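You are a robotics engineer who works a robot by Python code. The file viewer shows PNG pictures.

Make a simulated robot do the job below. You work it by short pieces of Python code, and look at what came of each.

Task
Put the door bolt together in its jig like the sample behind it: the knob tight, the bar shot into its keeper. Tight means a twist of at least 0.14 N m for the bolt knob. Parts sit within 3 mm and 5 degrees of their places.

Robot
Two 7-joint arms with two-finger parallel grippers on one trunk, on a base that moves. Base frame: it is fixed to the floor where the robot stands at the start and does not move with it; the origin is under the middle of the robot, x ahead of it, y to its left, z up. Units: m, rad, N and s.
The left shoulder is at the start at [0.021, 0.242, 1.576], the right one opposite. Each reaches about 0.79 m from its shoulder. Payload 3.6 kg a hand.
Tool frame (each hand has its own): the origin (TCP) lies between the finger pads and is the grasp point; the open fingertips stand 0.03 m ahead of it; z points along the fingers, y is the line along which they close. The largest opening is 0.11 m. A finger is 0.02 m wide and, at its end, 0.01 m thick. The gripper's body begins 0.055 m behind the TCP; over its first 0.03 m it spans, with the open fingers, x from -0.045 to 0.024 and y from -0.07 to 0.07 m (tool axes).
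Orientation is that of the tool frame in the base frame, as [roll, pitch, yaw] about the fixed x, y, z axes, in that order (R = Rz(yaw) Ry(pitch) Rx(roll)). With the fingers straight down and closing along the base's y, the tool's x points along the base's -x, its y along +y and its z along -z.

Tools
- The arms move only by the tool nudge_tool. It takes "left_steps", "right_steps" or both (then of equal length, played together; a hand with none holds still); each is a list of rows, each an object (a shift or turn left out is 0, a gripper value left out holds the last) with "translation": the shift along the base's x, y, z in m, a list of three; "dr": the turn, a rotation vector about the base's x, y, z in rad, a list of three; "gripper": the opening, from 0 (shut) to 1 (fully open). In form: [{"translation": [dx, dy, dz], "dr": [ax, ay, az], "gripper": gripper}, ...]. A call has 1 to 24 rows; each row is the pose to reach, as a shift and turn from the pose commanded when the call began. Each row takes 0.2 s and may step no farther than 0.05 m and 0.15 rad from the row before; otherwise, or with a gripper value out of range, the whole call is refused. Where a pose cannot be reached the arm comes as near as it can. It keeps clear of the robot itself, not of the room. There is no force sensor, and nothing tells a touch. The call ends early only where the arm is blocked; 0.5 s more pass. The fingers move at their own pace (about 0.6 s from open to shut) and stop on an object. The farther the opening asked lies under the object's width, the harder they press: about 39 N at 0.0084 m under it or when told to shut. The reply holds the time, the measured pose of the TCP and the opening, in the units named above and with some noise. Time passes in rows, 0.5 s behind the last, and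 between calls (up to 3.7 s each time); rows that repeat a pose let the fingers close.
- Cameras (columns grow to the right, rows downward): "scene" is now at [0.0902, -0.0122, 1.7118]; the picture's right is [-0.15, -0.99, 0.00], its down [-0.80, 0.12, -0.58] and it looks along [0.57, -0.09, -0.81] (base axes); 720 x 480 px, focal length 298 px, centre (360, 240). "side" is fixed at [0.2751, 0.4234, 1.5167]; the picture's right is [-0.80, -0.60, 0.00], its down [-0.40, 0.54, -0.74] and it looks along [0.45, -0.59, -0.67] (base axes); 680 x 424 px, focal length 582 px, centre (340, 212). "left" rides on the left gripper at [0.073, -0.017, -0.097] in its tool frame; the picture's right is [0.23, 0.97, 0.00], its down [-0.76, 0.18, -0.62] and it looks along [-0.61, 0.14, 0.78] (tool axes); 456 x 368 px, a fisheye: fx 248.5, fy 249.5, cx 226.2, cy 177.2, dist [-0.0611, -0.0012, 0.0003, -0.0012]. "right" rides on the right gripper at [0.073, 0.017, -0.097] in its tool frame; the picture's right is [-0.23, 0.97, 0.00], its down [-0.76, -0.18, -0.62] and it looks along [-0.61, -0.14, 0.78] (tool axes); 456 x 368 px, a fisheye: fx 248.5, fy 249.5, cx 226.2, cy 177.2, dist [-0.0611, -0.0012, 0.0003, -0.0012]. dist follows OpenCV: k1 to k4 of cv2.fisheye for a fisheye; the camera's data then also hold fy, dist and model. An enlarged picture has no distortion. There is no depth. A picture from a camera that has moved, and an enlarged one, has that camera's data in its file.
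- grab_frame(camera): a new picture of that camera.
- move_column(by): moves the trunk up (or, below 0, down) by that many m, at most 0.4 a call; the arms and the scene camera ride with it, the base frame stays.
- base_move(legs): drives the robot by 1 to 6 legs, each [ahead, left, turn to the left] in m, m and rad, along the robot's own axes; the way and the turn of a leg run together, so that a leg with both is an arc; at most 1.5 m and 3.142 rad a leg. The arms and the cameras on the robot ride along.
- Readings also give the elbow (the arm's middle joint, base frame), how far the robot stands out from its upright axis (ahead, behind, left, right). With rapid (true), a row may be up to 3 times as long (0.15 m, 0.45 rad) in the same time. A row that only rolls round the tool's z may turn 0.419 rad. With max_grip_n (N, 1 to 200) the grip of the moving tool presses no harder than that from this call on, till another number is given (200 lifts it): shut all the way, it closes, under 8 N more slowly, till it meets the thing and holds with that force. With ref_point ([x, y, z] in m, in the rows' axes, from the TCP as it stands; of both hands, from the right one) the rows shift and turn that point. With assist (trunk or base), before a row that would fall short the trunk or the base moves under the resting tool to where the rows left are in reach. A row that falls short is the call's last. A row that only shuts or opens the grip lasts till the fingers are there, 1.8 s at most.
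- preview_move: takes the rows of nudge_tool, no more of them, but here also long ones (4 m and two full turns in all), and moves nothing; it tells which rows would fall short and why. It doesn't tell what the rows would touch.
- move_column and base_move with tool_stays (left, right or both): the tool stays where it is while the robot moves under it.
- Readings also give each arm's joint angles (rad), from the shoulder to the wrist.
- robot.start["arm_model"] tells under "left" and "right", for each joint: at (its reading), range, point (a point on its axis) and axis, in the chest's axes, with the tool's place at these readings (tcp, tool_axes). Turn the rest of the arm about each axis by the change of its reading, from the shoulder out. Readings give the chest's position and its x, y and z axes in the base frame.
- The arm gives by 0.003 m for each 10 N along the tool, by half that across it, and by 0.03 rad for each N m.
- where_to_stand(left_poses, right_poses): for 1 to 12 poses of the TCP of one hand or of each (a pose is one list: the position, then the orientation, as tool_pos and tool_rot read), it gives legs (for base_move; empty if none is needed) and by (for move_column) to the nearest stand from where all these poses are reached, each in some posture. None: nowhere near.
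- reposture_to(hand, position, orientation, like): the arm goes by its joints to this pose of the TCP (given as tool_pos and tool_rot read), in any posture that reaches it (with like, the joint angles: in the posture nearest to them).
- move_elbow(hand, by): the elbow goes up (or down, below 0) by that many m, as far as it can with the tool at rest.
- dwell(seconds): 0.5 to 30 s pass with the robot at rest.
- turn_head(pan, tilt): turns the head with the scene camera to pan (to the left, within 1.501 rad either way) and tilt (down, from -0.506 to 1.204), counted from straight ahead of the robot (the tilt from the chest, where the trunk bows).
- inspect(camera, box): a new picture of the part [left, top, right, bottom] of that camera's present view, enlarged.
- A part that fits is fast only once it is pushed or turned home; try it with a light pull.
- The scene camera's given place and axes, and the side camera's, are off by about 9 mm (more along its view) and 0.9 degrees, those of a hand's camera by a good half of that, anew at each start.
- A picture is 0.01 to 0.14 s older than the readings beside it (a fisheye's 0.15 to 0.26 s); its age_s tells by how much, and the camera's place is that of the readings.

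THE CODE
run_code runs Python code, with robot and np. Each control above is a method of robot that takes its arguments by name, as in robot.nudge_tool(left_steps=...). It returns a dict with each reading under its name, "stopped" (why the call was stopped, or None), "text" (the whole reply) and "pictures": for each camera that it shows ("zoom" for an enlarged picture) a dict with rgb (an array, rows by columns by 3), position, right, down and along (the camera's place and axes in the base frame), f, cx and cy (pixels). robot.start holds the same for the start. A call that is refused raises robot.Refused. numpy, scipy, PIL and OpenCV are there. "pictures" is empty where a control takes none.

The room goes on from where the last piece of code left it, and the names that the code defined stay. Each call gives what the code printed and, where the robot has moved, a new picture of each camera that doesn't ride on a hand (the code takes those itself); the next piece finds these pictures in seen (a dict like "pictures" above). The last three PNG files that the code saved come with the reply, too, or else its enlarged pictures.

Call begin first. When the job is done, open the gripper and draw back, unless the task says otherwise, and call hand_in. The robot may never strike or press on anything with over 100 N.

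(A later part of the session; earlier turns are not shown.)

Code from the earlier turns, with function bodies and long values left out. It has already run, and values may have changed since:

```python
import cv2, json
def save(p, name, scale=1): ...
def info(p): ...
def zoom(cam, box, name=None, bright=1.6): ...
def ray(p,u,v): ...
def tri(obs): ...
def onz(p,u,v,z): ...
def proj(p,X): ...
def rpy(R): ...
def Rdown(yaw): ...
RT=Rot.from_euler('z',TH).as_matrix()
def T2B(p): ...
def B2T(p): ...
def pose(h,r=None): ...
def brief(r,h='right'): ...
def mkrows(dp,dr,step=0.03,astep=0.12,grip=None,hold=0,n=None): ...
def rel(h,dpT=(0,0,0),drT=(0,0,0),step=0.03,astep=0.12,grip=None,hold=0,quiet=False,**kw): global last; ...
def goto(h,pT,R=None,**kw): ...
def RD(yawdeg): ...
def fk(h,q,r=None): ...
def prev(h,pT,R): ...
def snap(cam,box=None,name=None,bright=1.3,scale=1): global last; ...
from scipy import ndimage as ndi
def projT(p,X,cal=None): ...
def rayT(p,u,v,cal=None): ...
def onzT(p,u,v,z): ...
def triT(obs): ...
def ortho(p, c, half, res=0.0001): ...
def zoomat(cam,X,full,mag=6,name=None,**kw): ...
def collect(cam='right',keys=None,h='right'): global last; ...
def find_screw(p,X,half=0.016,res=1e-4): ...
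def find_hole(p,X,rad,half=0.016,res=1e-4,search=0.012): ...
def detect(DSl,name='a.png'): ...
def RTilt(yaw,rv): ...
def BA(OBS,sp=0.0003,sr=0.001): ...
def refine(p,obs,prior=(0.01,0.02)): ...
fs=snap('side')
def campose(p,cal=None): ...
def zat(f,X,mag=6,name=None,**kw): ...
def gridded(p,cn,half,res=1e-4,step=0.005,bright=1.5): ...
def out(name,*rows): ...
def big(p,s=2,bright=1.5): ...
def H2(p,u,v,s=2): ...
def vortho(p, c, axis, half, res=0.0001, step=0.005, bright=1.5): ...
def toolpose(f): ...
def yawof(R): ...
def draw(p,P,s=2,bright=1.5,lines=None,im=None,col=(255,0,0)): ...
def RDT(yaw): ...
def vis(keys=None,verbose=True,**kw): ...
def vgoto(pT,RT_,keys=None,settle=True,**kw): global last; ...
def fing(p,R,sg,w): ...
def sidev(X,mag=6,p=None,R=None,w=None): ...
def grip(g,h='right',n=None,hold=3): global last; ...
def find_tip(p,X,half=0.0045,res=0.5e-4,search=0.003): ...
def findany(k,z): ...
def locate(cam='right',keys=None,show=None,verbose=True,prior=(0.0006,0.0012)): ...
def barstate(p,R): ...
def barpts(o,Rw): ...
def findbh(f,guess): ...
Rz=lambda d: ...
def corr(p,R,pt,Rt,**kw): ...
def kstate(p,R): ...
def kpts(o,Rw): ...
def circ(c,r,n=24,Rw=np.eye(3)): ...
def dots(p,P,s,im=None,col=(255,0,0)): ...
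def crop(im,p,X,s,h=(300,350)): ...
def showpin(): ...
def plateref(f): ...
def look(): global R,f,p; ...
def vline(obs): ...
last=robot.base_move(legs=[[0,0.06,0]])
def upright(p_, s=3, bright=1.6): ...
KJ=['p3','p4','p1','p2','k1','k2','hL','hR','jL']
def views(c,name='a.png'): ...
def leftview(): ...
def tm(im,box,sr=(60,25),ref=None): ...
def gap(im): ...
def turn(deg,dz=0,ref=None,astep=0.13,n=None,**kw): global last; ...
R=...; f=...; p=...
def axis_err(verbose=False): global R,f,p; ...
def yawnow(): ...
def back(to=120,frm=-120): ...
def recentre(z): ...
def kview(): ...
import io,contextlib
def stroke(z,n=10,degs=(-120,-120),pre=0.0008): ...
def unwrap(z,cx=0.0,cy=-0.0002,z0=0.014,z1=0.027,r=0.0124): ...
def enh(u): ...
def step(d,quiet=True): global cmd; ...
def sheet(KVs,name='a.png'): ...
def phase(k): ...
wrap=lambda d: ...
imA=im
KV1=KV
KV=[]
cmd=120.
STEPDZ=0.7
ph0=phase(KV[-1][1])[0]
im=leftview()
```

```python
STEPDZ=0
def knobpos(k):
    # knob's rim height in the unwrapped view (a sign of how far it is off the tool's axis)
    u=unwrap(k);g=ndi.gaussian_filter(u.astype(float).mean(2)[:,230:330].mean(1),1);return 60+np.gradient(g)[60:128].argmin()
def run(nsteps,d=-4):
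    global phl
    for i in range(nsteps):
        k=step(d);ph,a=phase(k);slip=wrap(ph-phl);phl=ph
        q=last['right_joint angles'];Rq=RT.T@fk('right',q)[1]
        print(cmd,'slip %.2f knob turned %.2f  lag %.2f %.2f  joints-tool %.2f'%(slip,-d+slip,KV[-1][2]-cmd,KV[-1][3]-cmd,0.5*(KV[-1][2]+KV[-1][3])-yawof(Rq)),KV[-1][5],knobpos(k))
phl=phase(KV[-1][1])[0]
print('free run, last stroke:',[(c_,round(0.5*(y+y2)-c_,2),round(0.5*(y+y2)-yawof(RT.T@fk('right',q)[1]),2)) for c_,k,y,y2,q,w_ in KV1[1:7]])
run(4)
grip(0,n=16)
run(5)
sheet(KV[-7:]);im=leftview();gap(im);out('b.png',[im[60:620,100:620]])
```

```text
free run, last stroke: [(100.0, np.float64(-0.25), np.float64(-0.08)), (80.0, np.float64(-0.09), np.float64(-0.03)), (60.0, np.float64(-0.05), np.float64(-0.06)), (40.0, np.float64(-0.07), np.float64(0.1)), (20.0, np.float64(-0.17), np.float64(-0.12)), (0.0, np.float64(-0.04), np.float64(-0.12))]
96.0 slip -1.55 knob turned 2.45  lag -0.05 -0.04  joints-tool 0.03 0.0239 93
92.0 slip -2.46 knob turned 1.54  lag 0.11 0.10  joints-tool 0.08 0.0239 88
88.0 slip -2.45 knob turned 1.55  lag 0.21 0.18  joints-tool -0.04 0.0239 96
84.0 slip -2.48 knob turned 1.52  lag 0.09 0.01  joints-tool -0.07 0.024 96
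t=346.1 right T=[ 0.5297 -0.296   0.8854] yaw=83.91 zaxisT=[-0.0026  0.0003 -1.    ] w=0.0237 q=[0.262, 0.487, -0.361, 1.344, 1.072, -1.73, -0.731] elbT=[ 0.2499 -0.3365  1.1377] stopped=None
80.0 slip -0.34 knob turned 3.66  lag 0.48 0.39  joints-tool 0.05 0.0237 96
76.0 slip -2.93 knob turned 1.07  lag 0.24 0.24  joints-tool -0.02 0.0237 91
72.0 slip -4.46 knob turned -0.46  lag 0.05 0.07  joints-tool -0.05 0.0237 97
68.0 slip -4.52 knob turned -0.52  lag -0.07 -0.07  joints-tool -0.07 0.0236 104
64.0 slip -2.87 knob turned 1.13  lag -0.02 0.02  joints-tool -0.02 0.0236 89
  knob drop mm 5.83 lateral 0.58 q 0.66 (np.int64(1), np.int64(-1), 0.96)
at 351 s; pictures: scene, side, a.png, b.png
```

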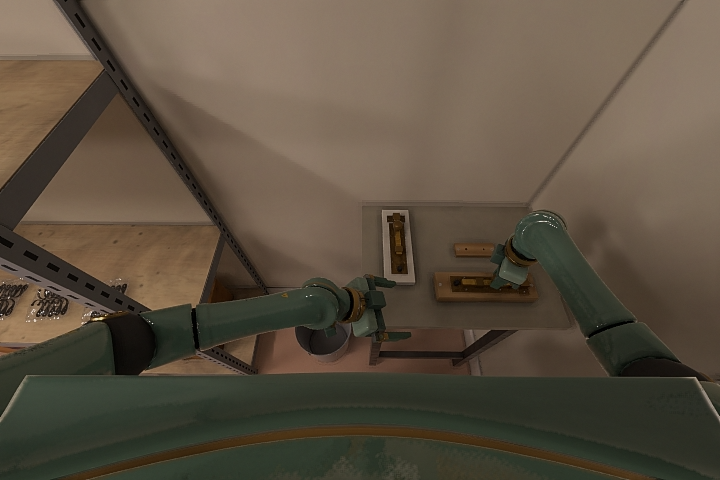

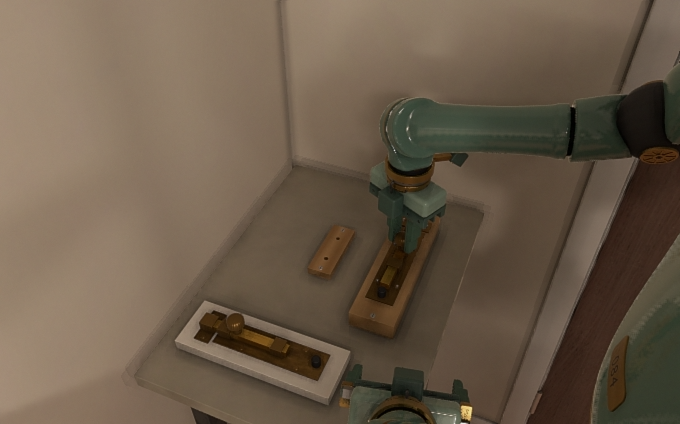

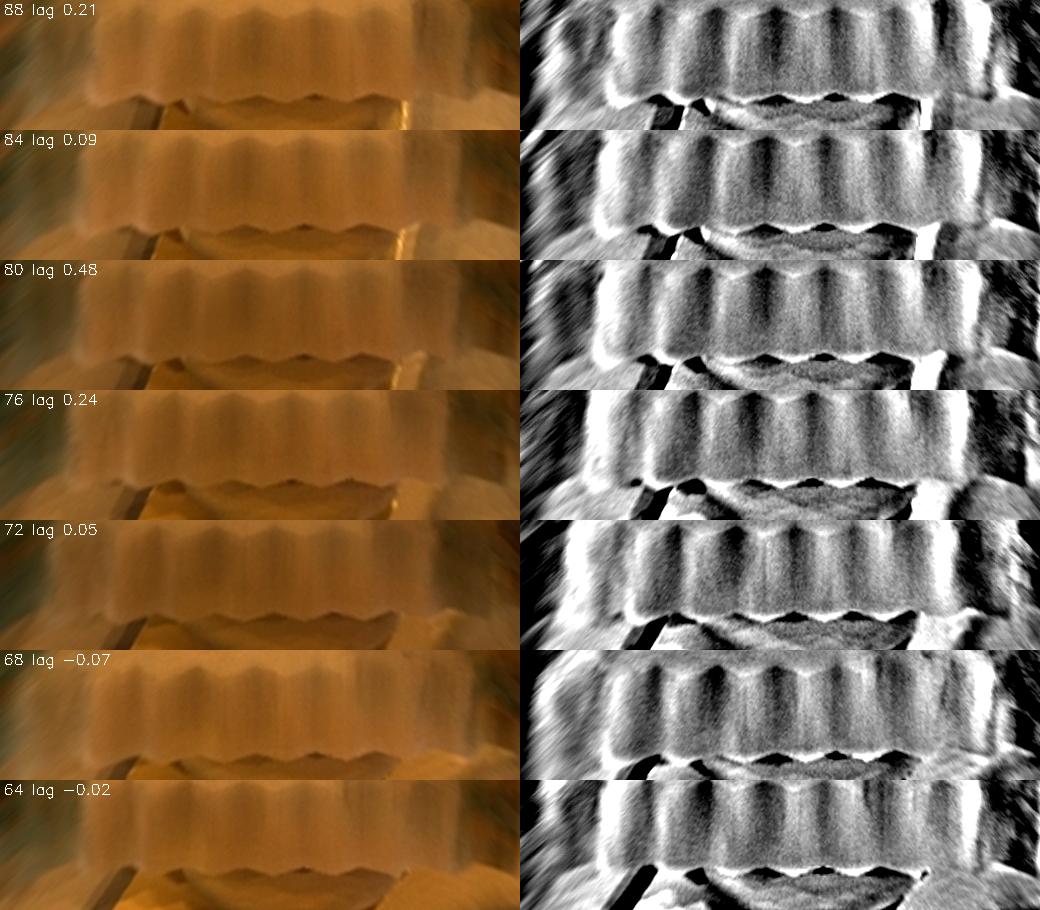

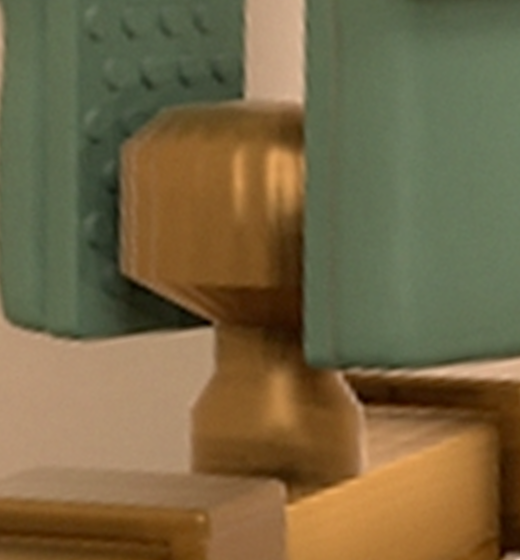

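```python
grip(0.33)
turn(100-64);cmd=100.
# free-air baseline of the lag in the same direction and at the same angles
base={}
for i in range(8):
    step(-2);base[cmd]=0.5*(KV[-1][2]+KV[-1][3])-cmd
print('baseline',{k:round(v,2) for k,v in base.items()})
turn(20);cmd+=20
step(-4)
a=axis_err();zq=zat(f,[0.5308,-0.2962,0.86],4)
g1=gridded(zq,[0.5308,-0.2962,0.846],(0.02,0.02),res=0.5e-4)
print('tool axis',a)
s1,im=sidev([0.5308,-0.2962,0.86],6,p,R,last['right_gripper_width']);dots(s1,circ([0.5308,-0.2962,0.846],0.007),2,im)
out('a.png',[g1,crop(im,s1,[0.5308,-0.2962,0.86],2,(400,350))[:801]] if False else g1);out('b.png',im)
```

```text
t=351.6 right T=[ 0.5296 -0.2968  0.8862] yaw=63.98 zaxisT=[-0.0023  0.0011 -1.    ] w=0.0369 q=[0.246, 0.449, -0.298, 1.34, 1.037, -1.756, -0.414] elbT=[ 0.2467 -0.3286  1.1338] stopped=None
t=353.2 right T=[ 0.529  -0.2963  0.8863] yaw=99.90 zaxisT=[-0.0029  0.0015 -1.    ] w=0.0369 q=[0.278, 0.527, -0.424, 1.342, 1.107, -1.695, -0.991] elbT=[ 0.2556 -0.3478  1.1428] stopped=None
baseline {98.0: np.float64(-0.12), 96.0: np.float64(-0.13), 94.0: np.float64(-0.09), 92.0: np.float64(-0.15), 90.0: np.float64(-0.15), 88.0: np.float64(-0.18), 86.0: np.float64(-0.27), 84.0: np.float64(-0.24)}
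t=360.0 right T=[ 0.5305 -0.2957  0.8843] yaw=103.85 zaxisT=[-0.0044  0.003  -1.    ] w=0.0369 q=[0.281, 0.524, -0.424, 1.333, 1.107, -1.691, -1.065] elbT=[ 0.2566 -0.3463  1.1458] stopped=None
vision [ 0.5304 -0.2968  0.8845] yaw 99.65 z [-0.0049  0.0043 -1.    ]
tool axis [ 0.5305 -0.2966  0.8635]
at 361 s; pictures: scene, side, a.png, b.png
```

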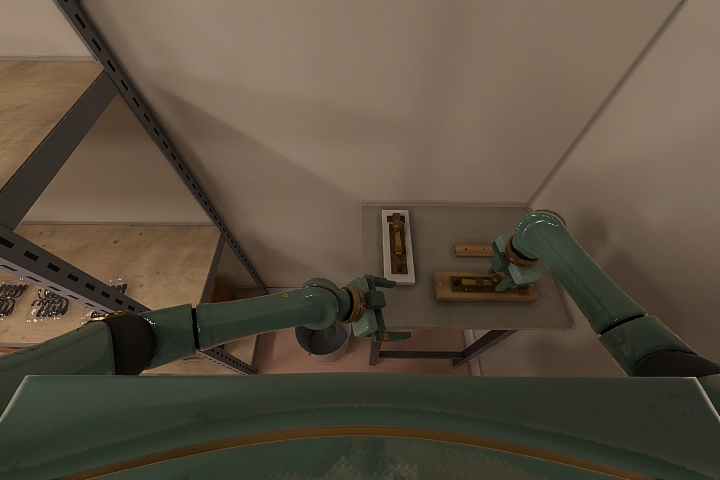

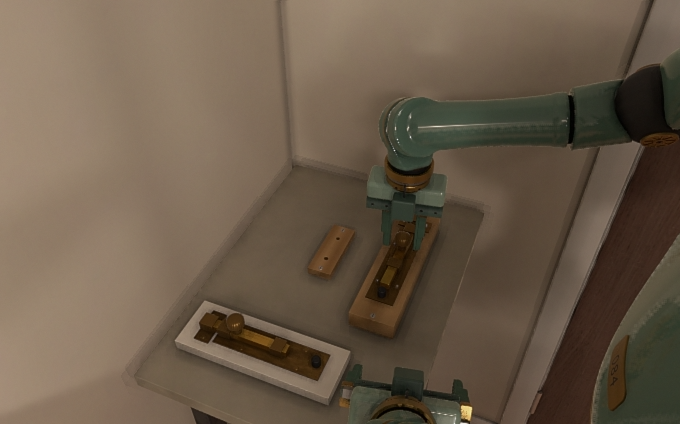

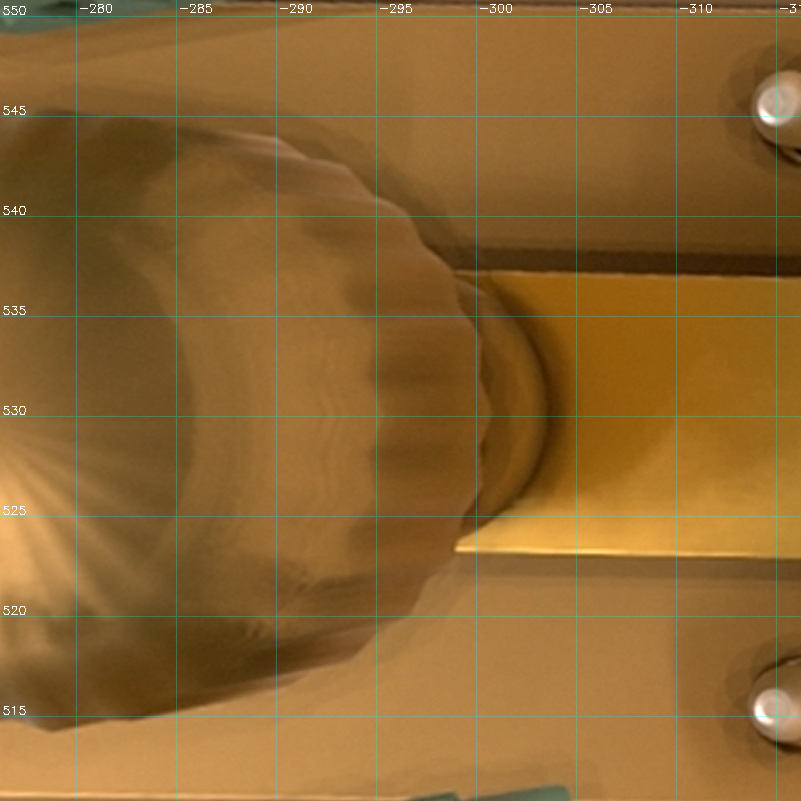

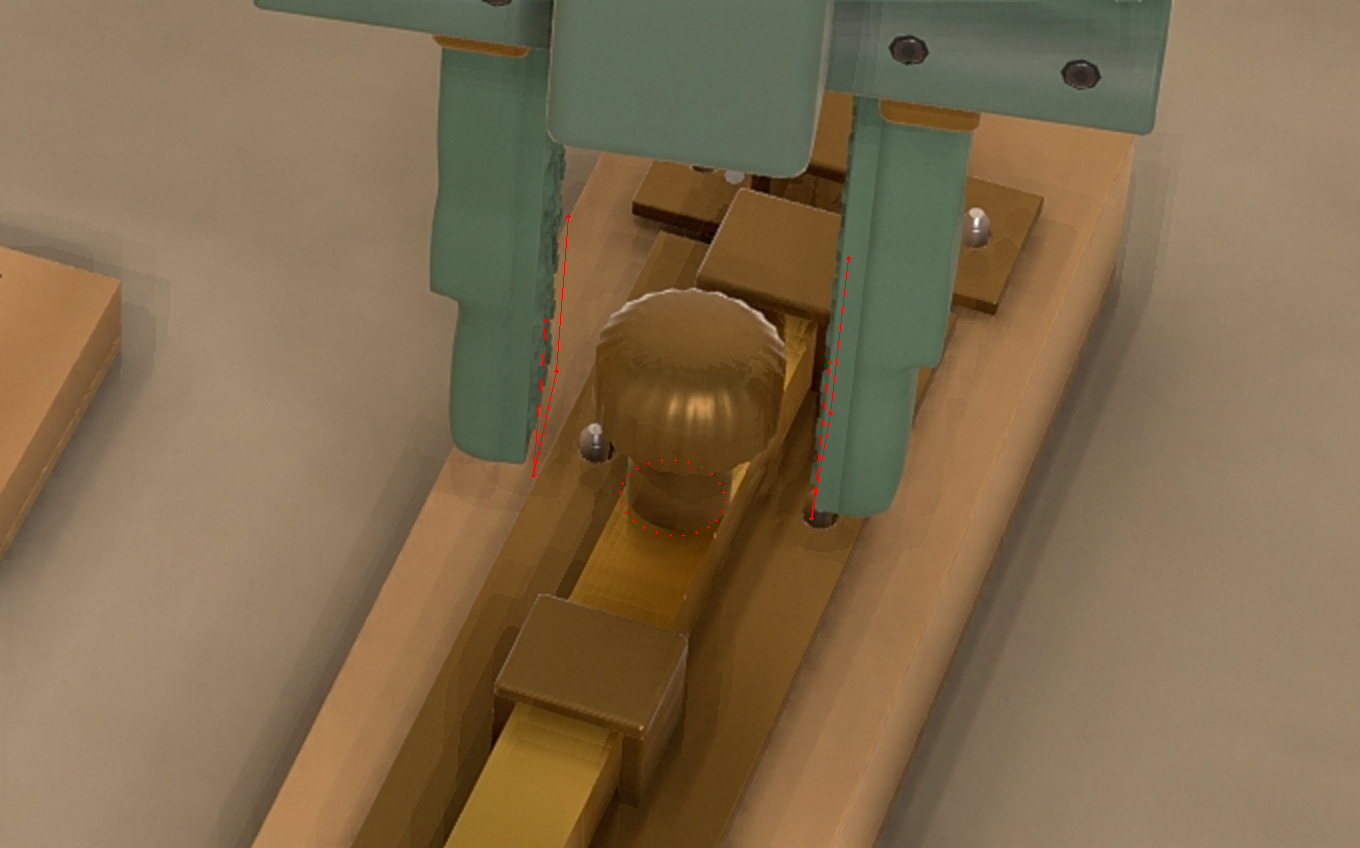

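```python
rel('right',[0,0,0.0008])
grip(0,n=24)
k=kview();phl=phase(k)[0];tot=0
for i in range(8):
    k=step(-2);ph,a=phase(k);slip=wrap(ph-phl);phl=ph;tot+=2+slip
    lag=0.5*(KV[-1][2]+KV[-1][3])-cmd
    print(cmd,'slip %.2f  knob total %.2f  lag %.2f  over baseline %.2f deg = %.2f Nm'%(slip,tot,lag,lag-base[cmd],np.radians(lag-base[cmd])/0.03),KV[-1][5])
sheet(KV[-8:])
```

```text
t=361.2 right T=[ 0.5308 -0.2959  0.8848] yaw=99.73 zaxisT=[-0.0057  0.0061 -1.    ] w=0.0369 q=[0.279, 0.518, -0.412, 1.335, 1.103, -1.698, -0.997] elbT=[ 0.2536 -0.3469  1.1431] stopped=None
t=362.4 right T=[ 0.5318 -0.2965  0.8865] yaw=99.73 zaxisT=[-0.0057  0.0061 -1.    ] w=0.0237 q=[0.281, 0.518, -0.412, 1.335, 1.105, -1.703, -0.995] elbT=[ 0.2536 -0.3469  1.1431] stopped=None
98.0 slip -0.02  knob total 1.98  lag 0.20  over baseline 0.32 deg = 0.19 Nm 0.0237
96.0 slip -0.00  knob total 3.98  lag 0.17  over baseline 0.30 deg = 0.17 Nm 0.0237
94.0 slip -0.82  knob total 5.16  lag 0.13  over baseline 0.22 deg = 0.13 Nm 0.0237
92.0 slip -1.58  knob total 5.58  lag 0.09  over baseline 0.24 deg = 0.14 Nm 0.0237
90.0 slip -2.37  knob total 5.21  lag 0.19  over baseline 0.34 deg = 0.20 Nm 0.0237
88.0 slip -1.64  knob total 5.57  lag 0.21  over baseline 0.39 deg = 0.23 Nm 0.0237
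86.0 slip -2.23  knob total 5.34  lag 0.32  over baseline 0.59 deg = 0.34 Nm 0.0236
84.0 slip -2.07  knob total 5.27  lag 0.20  over baseline 0.43 deg = 0.25 Nm 0.0236
at 368 s; pictures: scene, side, a.png
```

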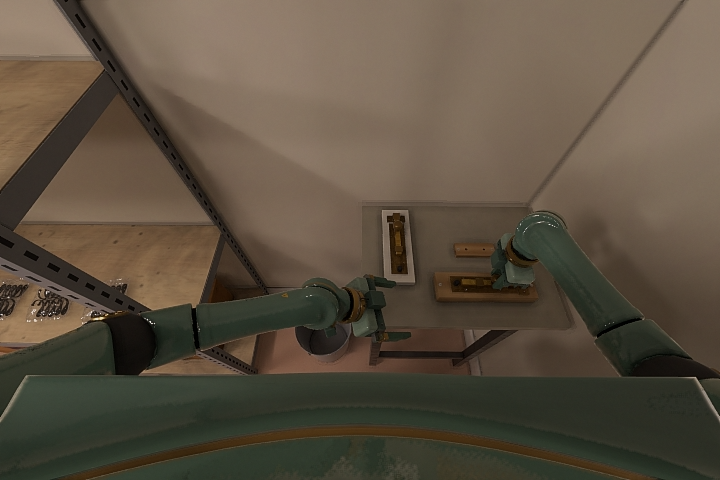

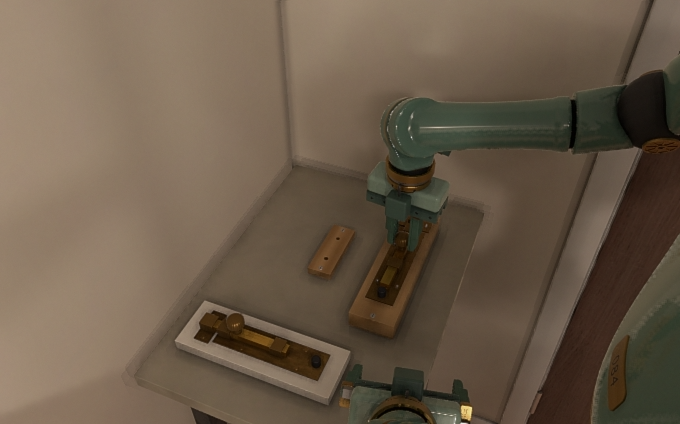

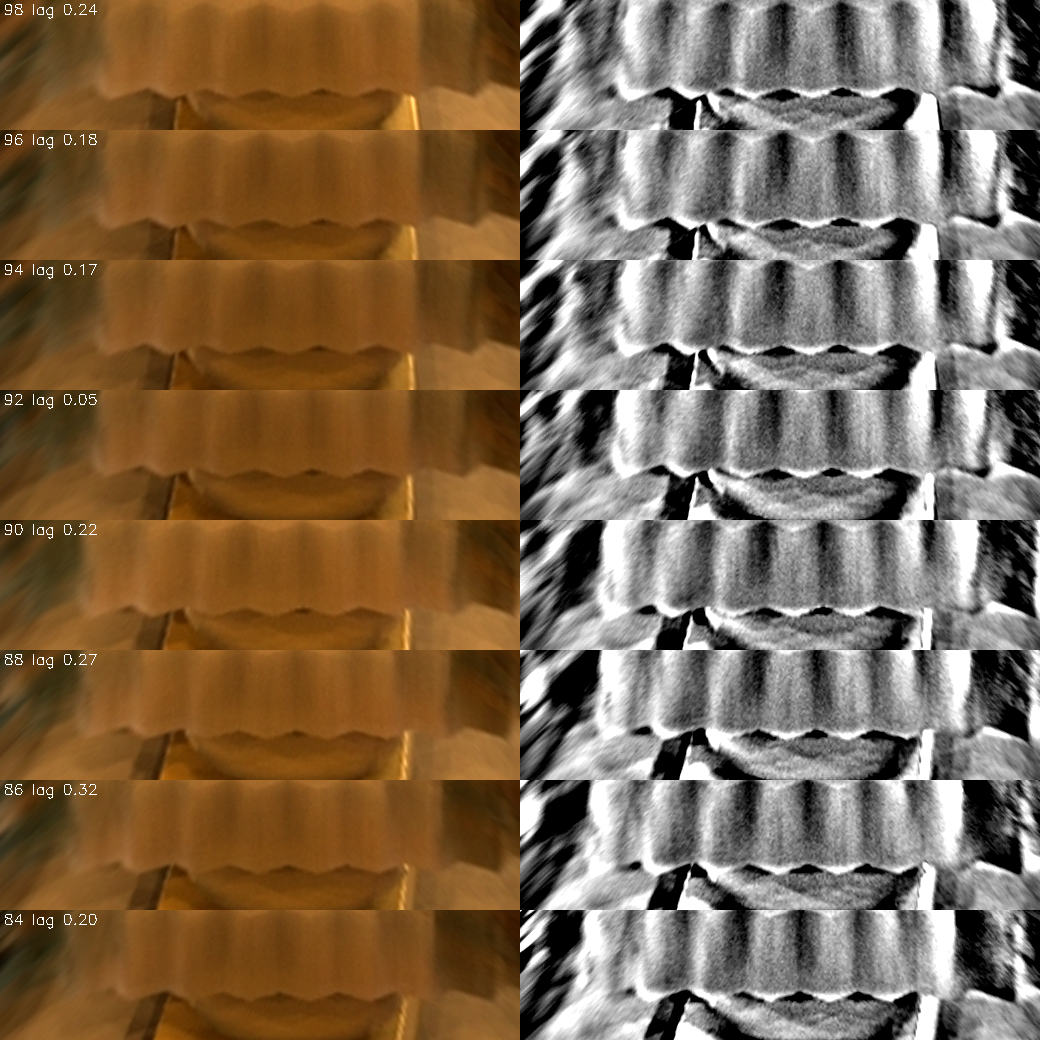

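```python
grip(0.33)
turn(20);cmd+=20
step(-4);print(cmd,'free lag',0.5*(KV[-1][2]+KV[-1][3])-cmd)
grip(0,n=33)
k=kview();phl=phase(k)[0];tot=0;L=[]
for i in range(8):
    k=step(-2);ph,a=phase(k);slip=wrap(ph-phl);phl=ph;tot+=2+slip
    lag=0.5*(KV[-1][2]+KV[-1][3])-cmd;L.append(np.radians(lag-base[cmd])/0.03)
    print(cmd,'slip %.2f  knob total %.2f  lag %.2f  over baseline %.2f deg = %.2f Nm'%(slip,tot,lag,lag-base[cmd],L[-1]),KV[-1][5])
print(np.mean(L))
grip(0.33)
im=leftview();gap(im);out('a.png',im)
```

```text
t=369.4 right T=[ 0.5304 -0.2956  0.885 ] yaw=83.63 zaxisT=[ 0.005   0.0035 -1.    ] w=0.0364 q=[0.26, 0.492, -0.367, 1.346, 1.072, -1.716, -0.73] elbT=[ 0.2517 -0.3406  1.1406] stopped=None
t=370.5 right T=[ 0.5316 -0.296   0.8849] yaw=103.80 zaxisT=[-0.0015  0.0037 -1.    ] w=0.0364 q=[0.284, 0.532, -0.436, 1.339, 1.108, -1.684, -1.056] elbT=[ 0.2528 -0.3516  1.147 ] stopped=None
100.0 free lag -0.2689897717124552
t=372.8 right T=[ 0.5306 -0.2965  0.8849] yaw=99.73 zaxisT=[-0.0013  0.0038 -1.    ] w=0.0234 q=[0.281, 0.527, -0.426, 1.34, 1.107, -1.693, -0.99] elbT=[ 0.2541 -0.3471  1.144 ] stopped=None
98.0 slip -0.06  knob total 1.94  lag 0.19  over baseline 0.31 deg = 0.18 Nm 0.0234
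96.0 slip -0.06  knob total 3.89  lag 0.29  over baseline 0.41 deg = 0.24 Nm 0.0234
94.0 slip -0.12  knob total 5.76  lag 0.15  over baseline 0.24 deg = 0.14 Nm 0.0234
92.0 slip -1.39  knob total 6.37  lag 0.27  over baseline 0.42 deg = 0.25 Nm 0.0236
90.0 slip -1.69  knob total 6.68  lag 0.32  over baseline 0.46 deg = 0.27 Nm 0.0236
88.0 slip -1.98  knob total 6.70  lag 0.25  over baseline 0.43 deg = 0.25 Nm 0.0236
86.0 slip -2.30  knob total 6.40  lag 0.20  over baseline 0.47 deg = 0.27 Nm 0.0236
84.0 slip -1.45  knob total 6.95  lag 0.31  over baseline 0.54 deg = 0.32 Nm 0.0236
0.23921809193345386
t=379.4 right T=[ 0.5307 -0.2964  0.8846] yaw=83.80 zaxisT=[ 0.0018  0.0018 -1.    ] w=0.0366 q=[0.264, 0.501, -0.38, 1.344, 1.079, -1.71, -0.726] elbT=[ 0.2507 -0.3394  1.1398] stopped=None
  knob drop mm 5.33 lateral 0.42 q 0.95 (np.int64(1), np.int64(0), 0.97)
at 379 s; pictures: scene, side, a.png
```

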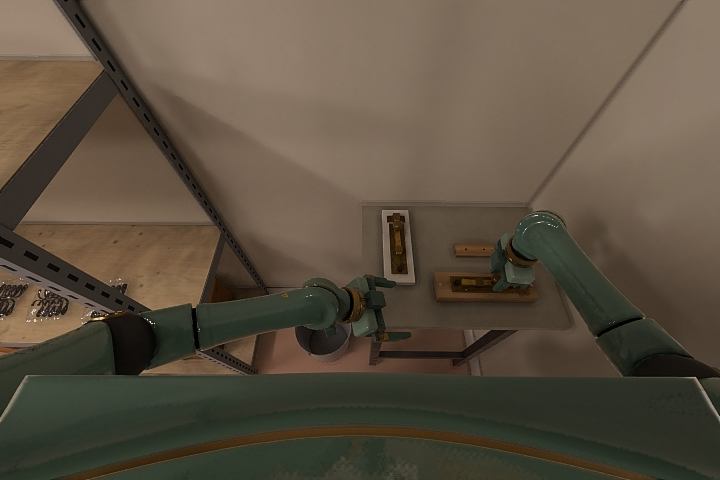

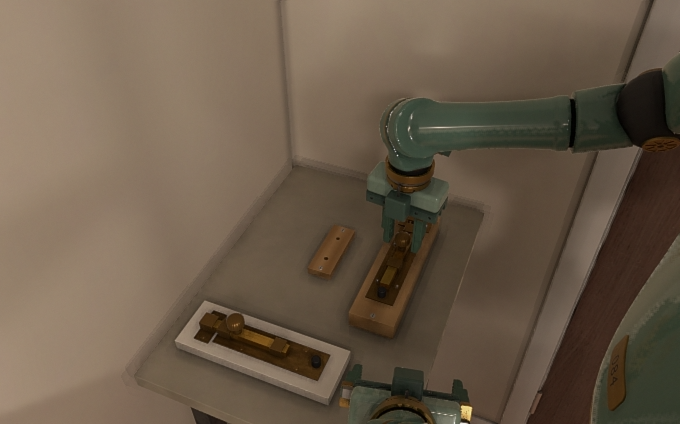

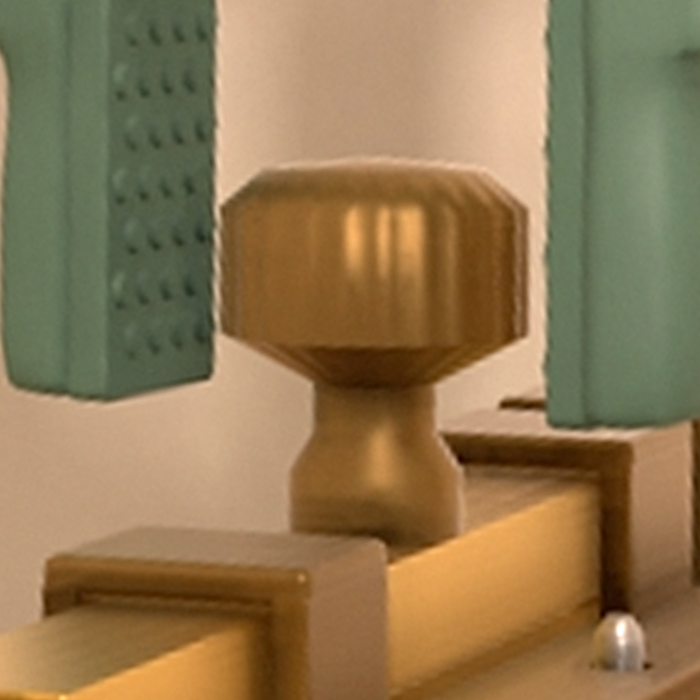

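```python
turn(89.7-yawnow())
rel('right',[0,0,0.001],hold=1)
grip(0,n=6)
turn(1.0)
f,p,R=vis(keys=KJ,verbose=False)
rel('right',[0.5303-p[0],-0.012,0],step=0.0015,hold=2)
f,p,R=vis(keys=KJ,verbose=False)
zq=zat(f,[0.5302,-0.36,0.846],3.5);out('a.png',gridded(zq,[0.5302,-0.36,0.846],(0.03,0.03),res=0.7e-4))
out('b.png',leftview());out('c.png',big(f,2,1.1))
```

```text
t=380.1 right T=[ 0.5306 -0.2962  0.8844] yaw=89.42 zaxisT=[-0.0004  0.002  -1.    ] w=0.0366 q=[0.271, 0.511, -0.401, 1.342, 1.089, -1.702, -0.82] elbT=[ 0.2514 -0.3425  1.1431] stopped=None
t=380.6 right T=[ 0.5303 -0.2961  0.8868] yaw=89.30 zaxisT=[ 0.0016  0.002  -1.    ] w=0.0366 q=[0.271, 0.513, -0.4, 1.347, 1.093, -1.707, -0.813] elbT=[ 0.2534 -0.3459  1.1442] stopped=None
t=382.8 right T=[ 0.5305 -0.2958  0.8866] yaw=89.76 zaxisT=[-0.0006  0.003  -1.    ] w=0.0244 q=[0.267, 0.501, -0.379, 1.344, 1.086, -1.719, -0.829] elbT=[ 0.254  -0.3425  1.1453] stopped=None
t=383.9 right T=[ 0.5302 -0.2959  0.8866] yaw=90.45 zaxisT=[-0.0006  0.004  -1.    ] w=0.0244 q=[0.265, 0.503, -0.38, 1.347, 1.086, -1.716, -0.841] elbT=[ 0.2505 -0.3425  1.1427] stopped=None
vision [ 0.5307 -0.2962  0.8863] yaw 90.52 z [-0.0006  0.0048 -1.    ]
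t=386.2 right T=[ 0.5304 -0.3072  0.8863] yaw=90.56 zaxisT=[-0.0006  0.004  -1.    ] w=0.0244 q=[0.265, 0.52, -0.372, 1.332, 1.1, -1.703, -0.871] elbT=[ 0.2469 -0.3454  1.1426] stopped=None
vision [ 0.53  -0.308  0.886] yaw 90.56 z [-0.0028  0.0052 -1.    ]
at 386 s; pictures: scene, side, a.png, b.png, c.png
```

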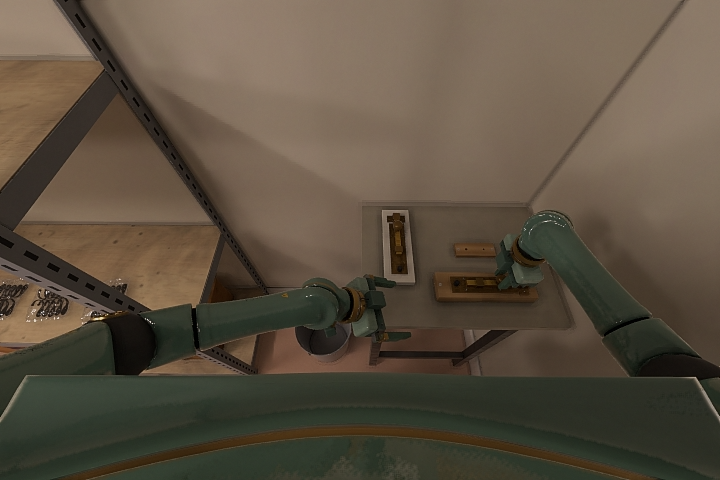

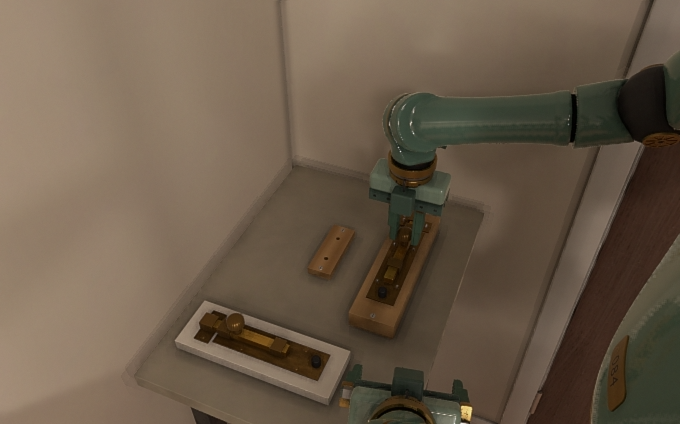

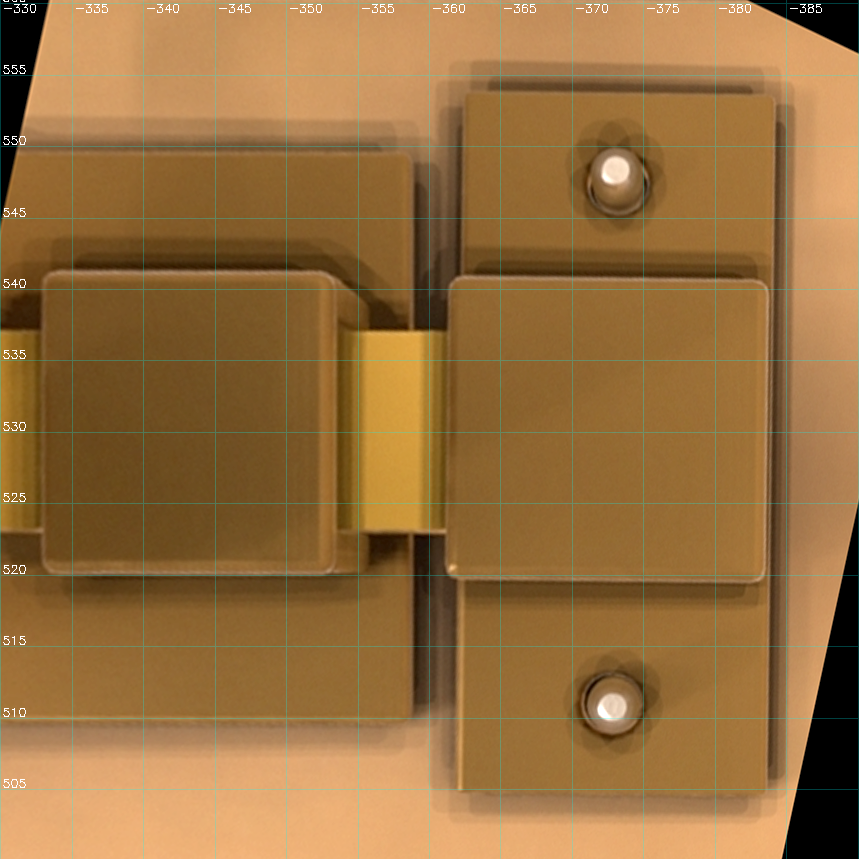

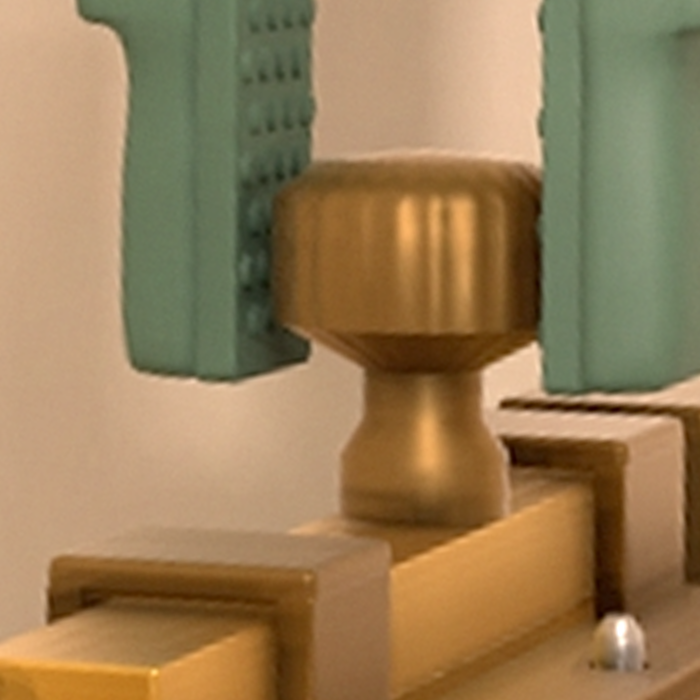

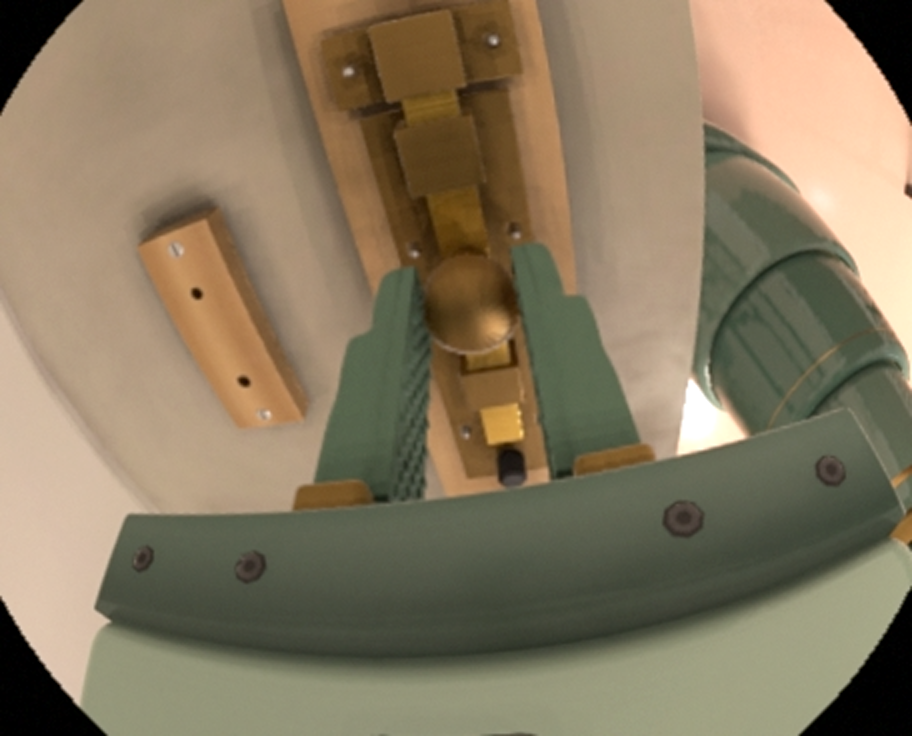

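```python
rel('right',[0,-0.016,0],step=0.002,hold=2)
f,p,R=vis(keys=KJ,verbose=False)
ims=[]
for i in range(3):
    rel('right',[0,-0.0013,0],step=0.001,hold=2)
    f,p,R=vis(keys=KJ,verbose=False)
    zq=zat(f,[0.5302,-0.365,0.846],3.2);ims.append(gridded(zq,[0.5302,-0.36,0.846],(0.015,0.035),res=0.7e-4))
out('a.png',*ims)
out('b.png',leftview())
```

```text
t=388.3 right T=[ 0.5304 -0.324   0.8862] yaw=90.56 zaxisT=[-0.0006  0.004  -1.    ] w=0.0244 q=[0.267, 0.541, -0.36, 1.309, 1.114, -1.686, -0.909] elbT=[ 0.2497 -0.3523  1.1501] stopped=None
vision [ 0.53   -0.3232  0.8866] yaw 90.54 z [-0.0051  0.0042 -1.    ]
t=389.2 right T=[ 0.5294 -0.3252  0.8861] yaw=90.56 zaxisT=[-0.0006  0.004  -1.    ] w=0.0244 q=[0.267, 0.545, -0.358, 1.307, 1.115, -1.684, -0.915] elbT=[ 0.2505 -0.3553  1.1486] stopped=None
vision [ 0.5298 -0.3248  0.8864] yaw 90.54 z [-0.0047  0.0042 -1.    ]
t=390.1 right T=[ 0.5296 -0.3253  0.888 ] yaw=90.56 zaxisT=[-0.0006  0.004  -1.    ] w=0.0244 q=[0.269, 0.546, -0.356, 1.306, 1.115, -1.682, -0.916] elbT=[ 0.2491 -0.3537  1.1457] stopped=None
vision [ 0.5299 -0.326   0.8864] yaw 90.56 z [-0.0036  0.0043 -1.    ]
t=391.0 right T=[ 0.5299 -0.3283  0.8872] yaw=90.56 zaxisT=[-0.0006  0.004  -1.    ] w=0.0244 q=[0.269, 0.546, -0.356, 1.302, 1.117, -1.681, -0.92] elbT=[ 0.2505 -0.3571  1.1498] stopped=None
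vision [ 0.5301 -0.327   0.8862] yaw 90.58 z [-0.0029  0.0048 -1.    ]
at 391 s; pictures: scene, side, a.png, b.png
```

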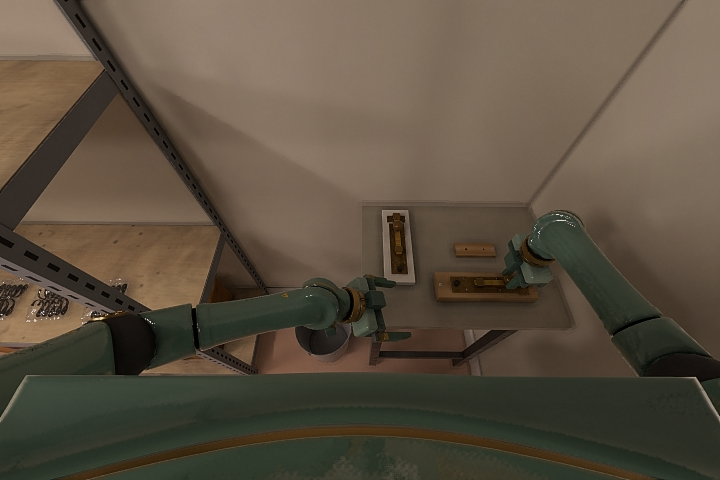

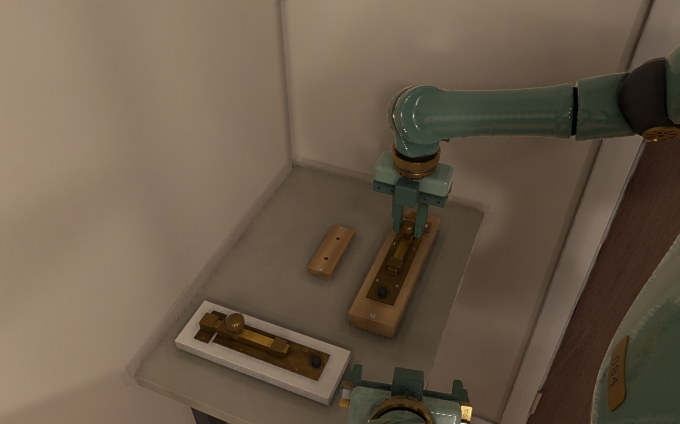

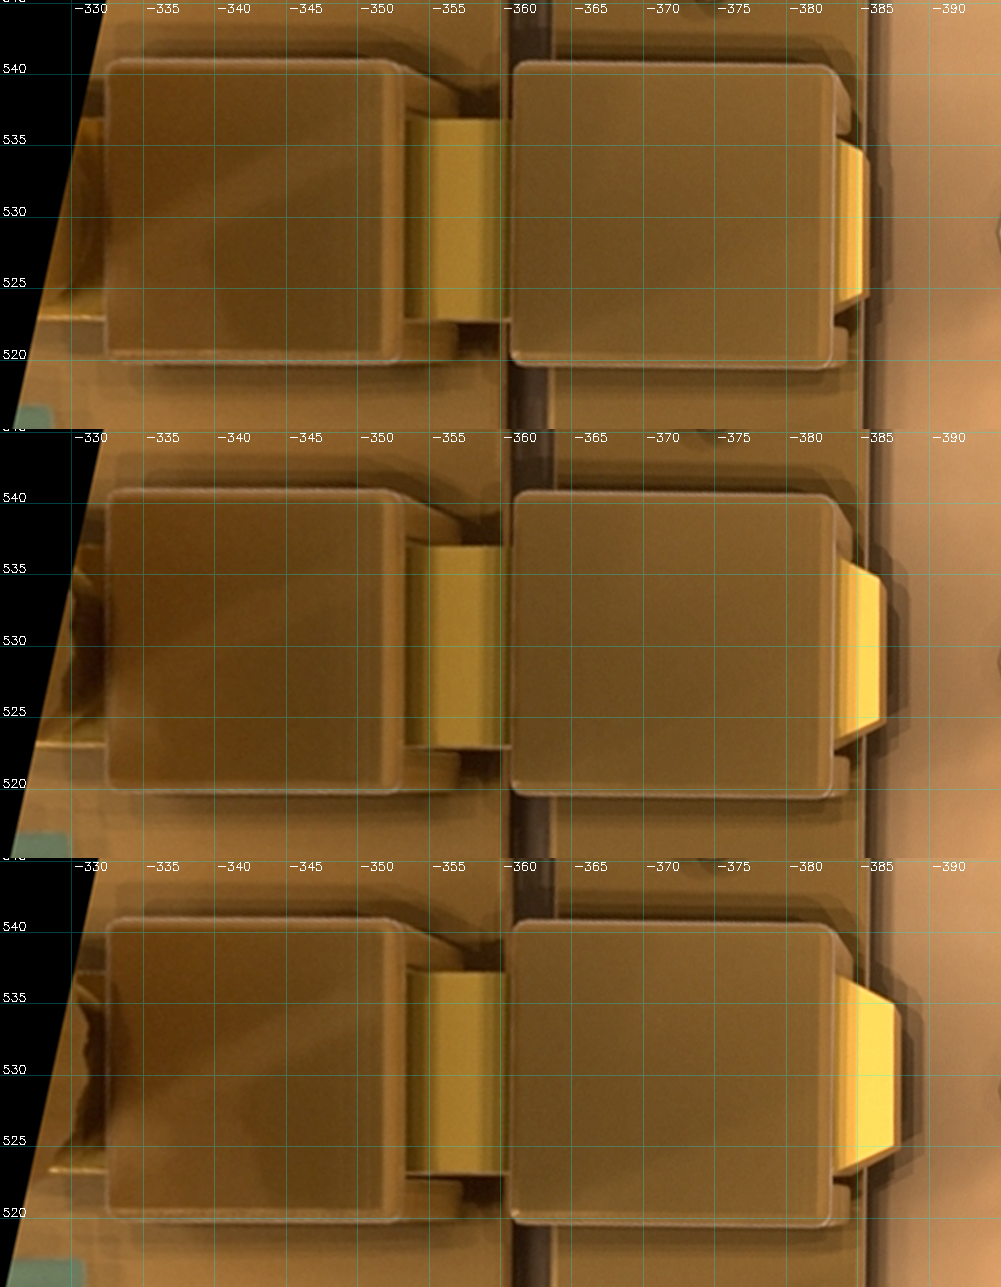

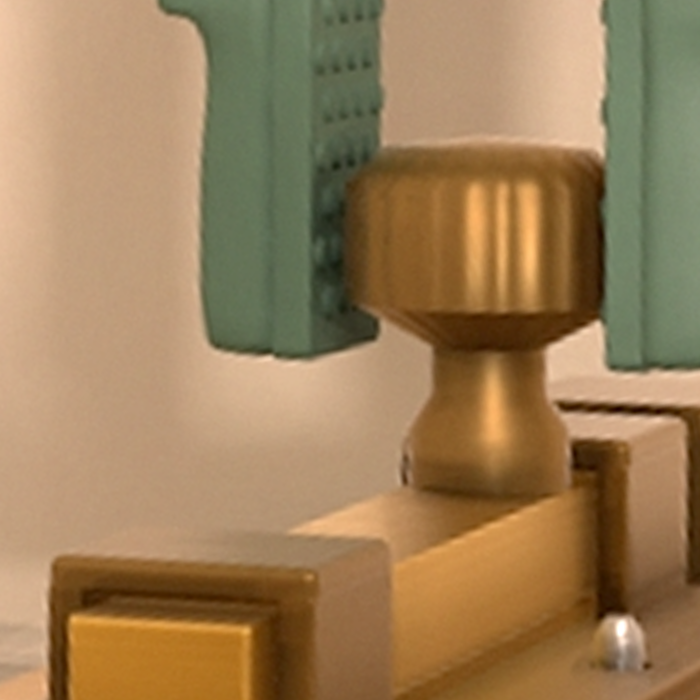

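```python
grip(0.4)
rel('right',[0,0,0.06],step=0.012)
goto('right',[0.56,-0.29,0.97],RD(0),grip=1.0,hold=3)
f,p,R=vis()
sJ=zat(fs,[0.53,-0.29,0.84],4.3);sS=zat(fs,[0.66,-0.06,0.82],3.3)
# sample: find its plate height from the plate's width, then compare at the bar's top
a=gridded(sJ,[0.5305,-0.29,0.846],(0.035,0.112),res=1.5e-4,step=0.01)
b=gridded(sS,[0.667,-0.066,0.8327],(0.112,0.035),res=1.5e-4,step=0.01)
out('a.png',a,np.ascontiguousarray(np.rot90(b,-1)))
zj=zat(f,[0.53,-0.33,0.846],2.6);out('b.png',big(zj));out('c.png',big(sJ))
```

```text
t=392.0 right T=[ 0.5293 -0.3288  0.8859] yaw=90.56 zaxisT=[-0.0006  0.004  -1.    ] w=0.0443 q=[0.271, 0.548, -0.356, 1.299, 1.117, -1.679, -0.923] elbT=[ 0.2505 -0.3571  1.1498] stopped=None
t=393.4 right T=[ 0.5296 -0.3279  0.9472] yaw=90.56 zaxisT=[ 0.0006  0.004  -1.    ] w=0.0443 q=[0.255, 0.627, -0.321, 1.518, 1.279, -1.906, -0.74] elbT=[ 0.2441 -0.3769  1.1597] stopped=None
t=396.9 right T=[ 0.56   -0.2898  0.9701] yaw=0.15 zaxisT=[ 0.001  -0.0016 -1.    ] w=0.1099 q=[0.319, 0.361, -0.133, 1.503, 1.157, -2.185, 0.867] elbT=[ 0.271  -0.3043  1.1342] stopped=None
locate ['jL', 'jR', 'hL', 'hR', 'p1', 'p2', 'p3', 'p4', 'k1', 'k2'] [-0.85  0.13 -0.85  0.86  0.48 -0.41] res [ 0.02 -0.01 -0.01 -0.1   0.02  0.    0.   -0.04  0.01 -0.08  0.09 -0.04 -0.1   0.14 -0.12  0.23 -0.04 -0.11  0.09  0.08]
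vision [ 0.5603 -0.289   0.9694] yaw 0.08 z [ 0.0009 -0.001  -1.    ]
at 397 s; pictures: scene, side, a.png, b.png, c.png
```

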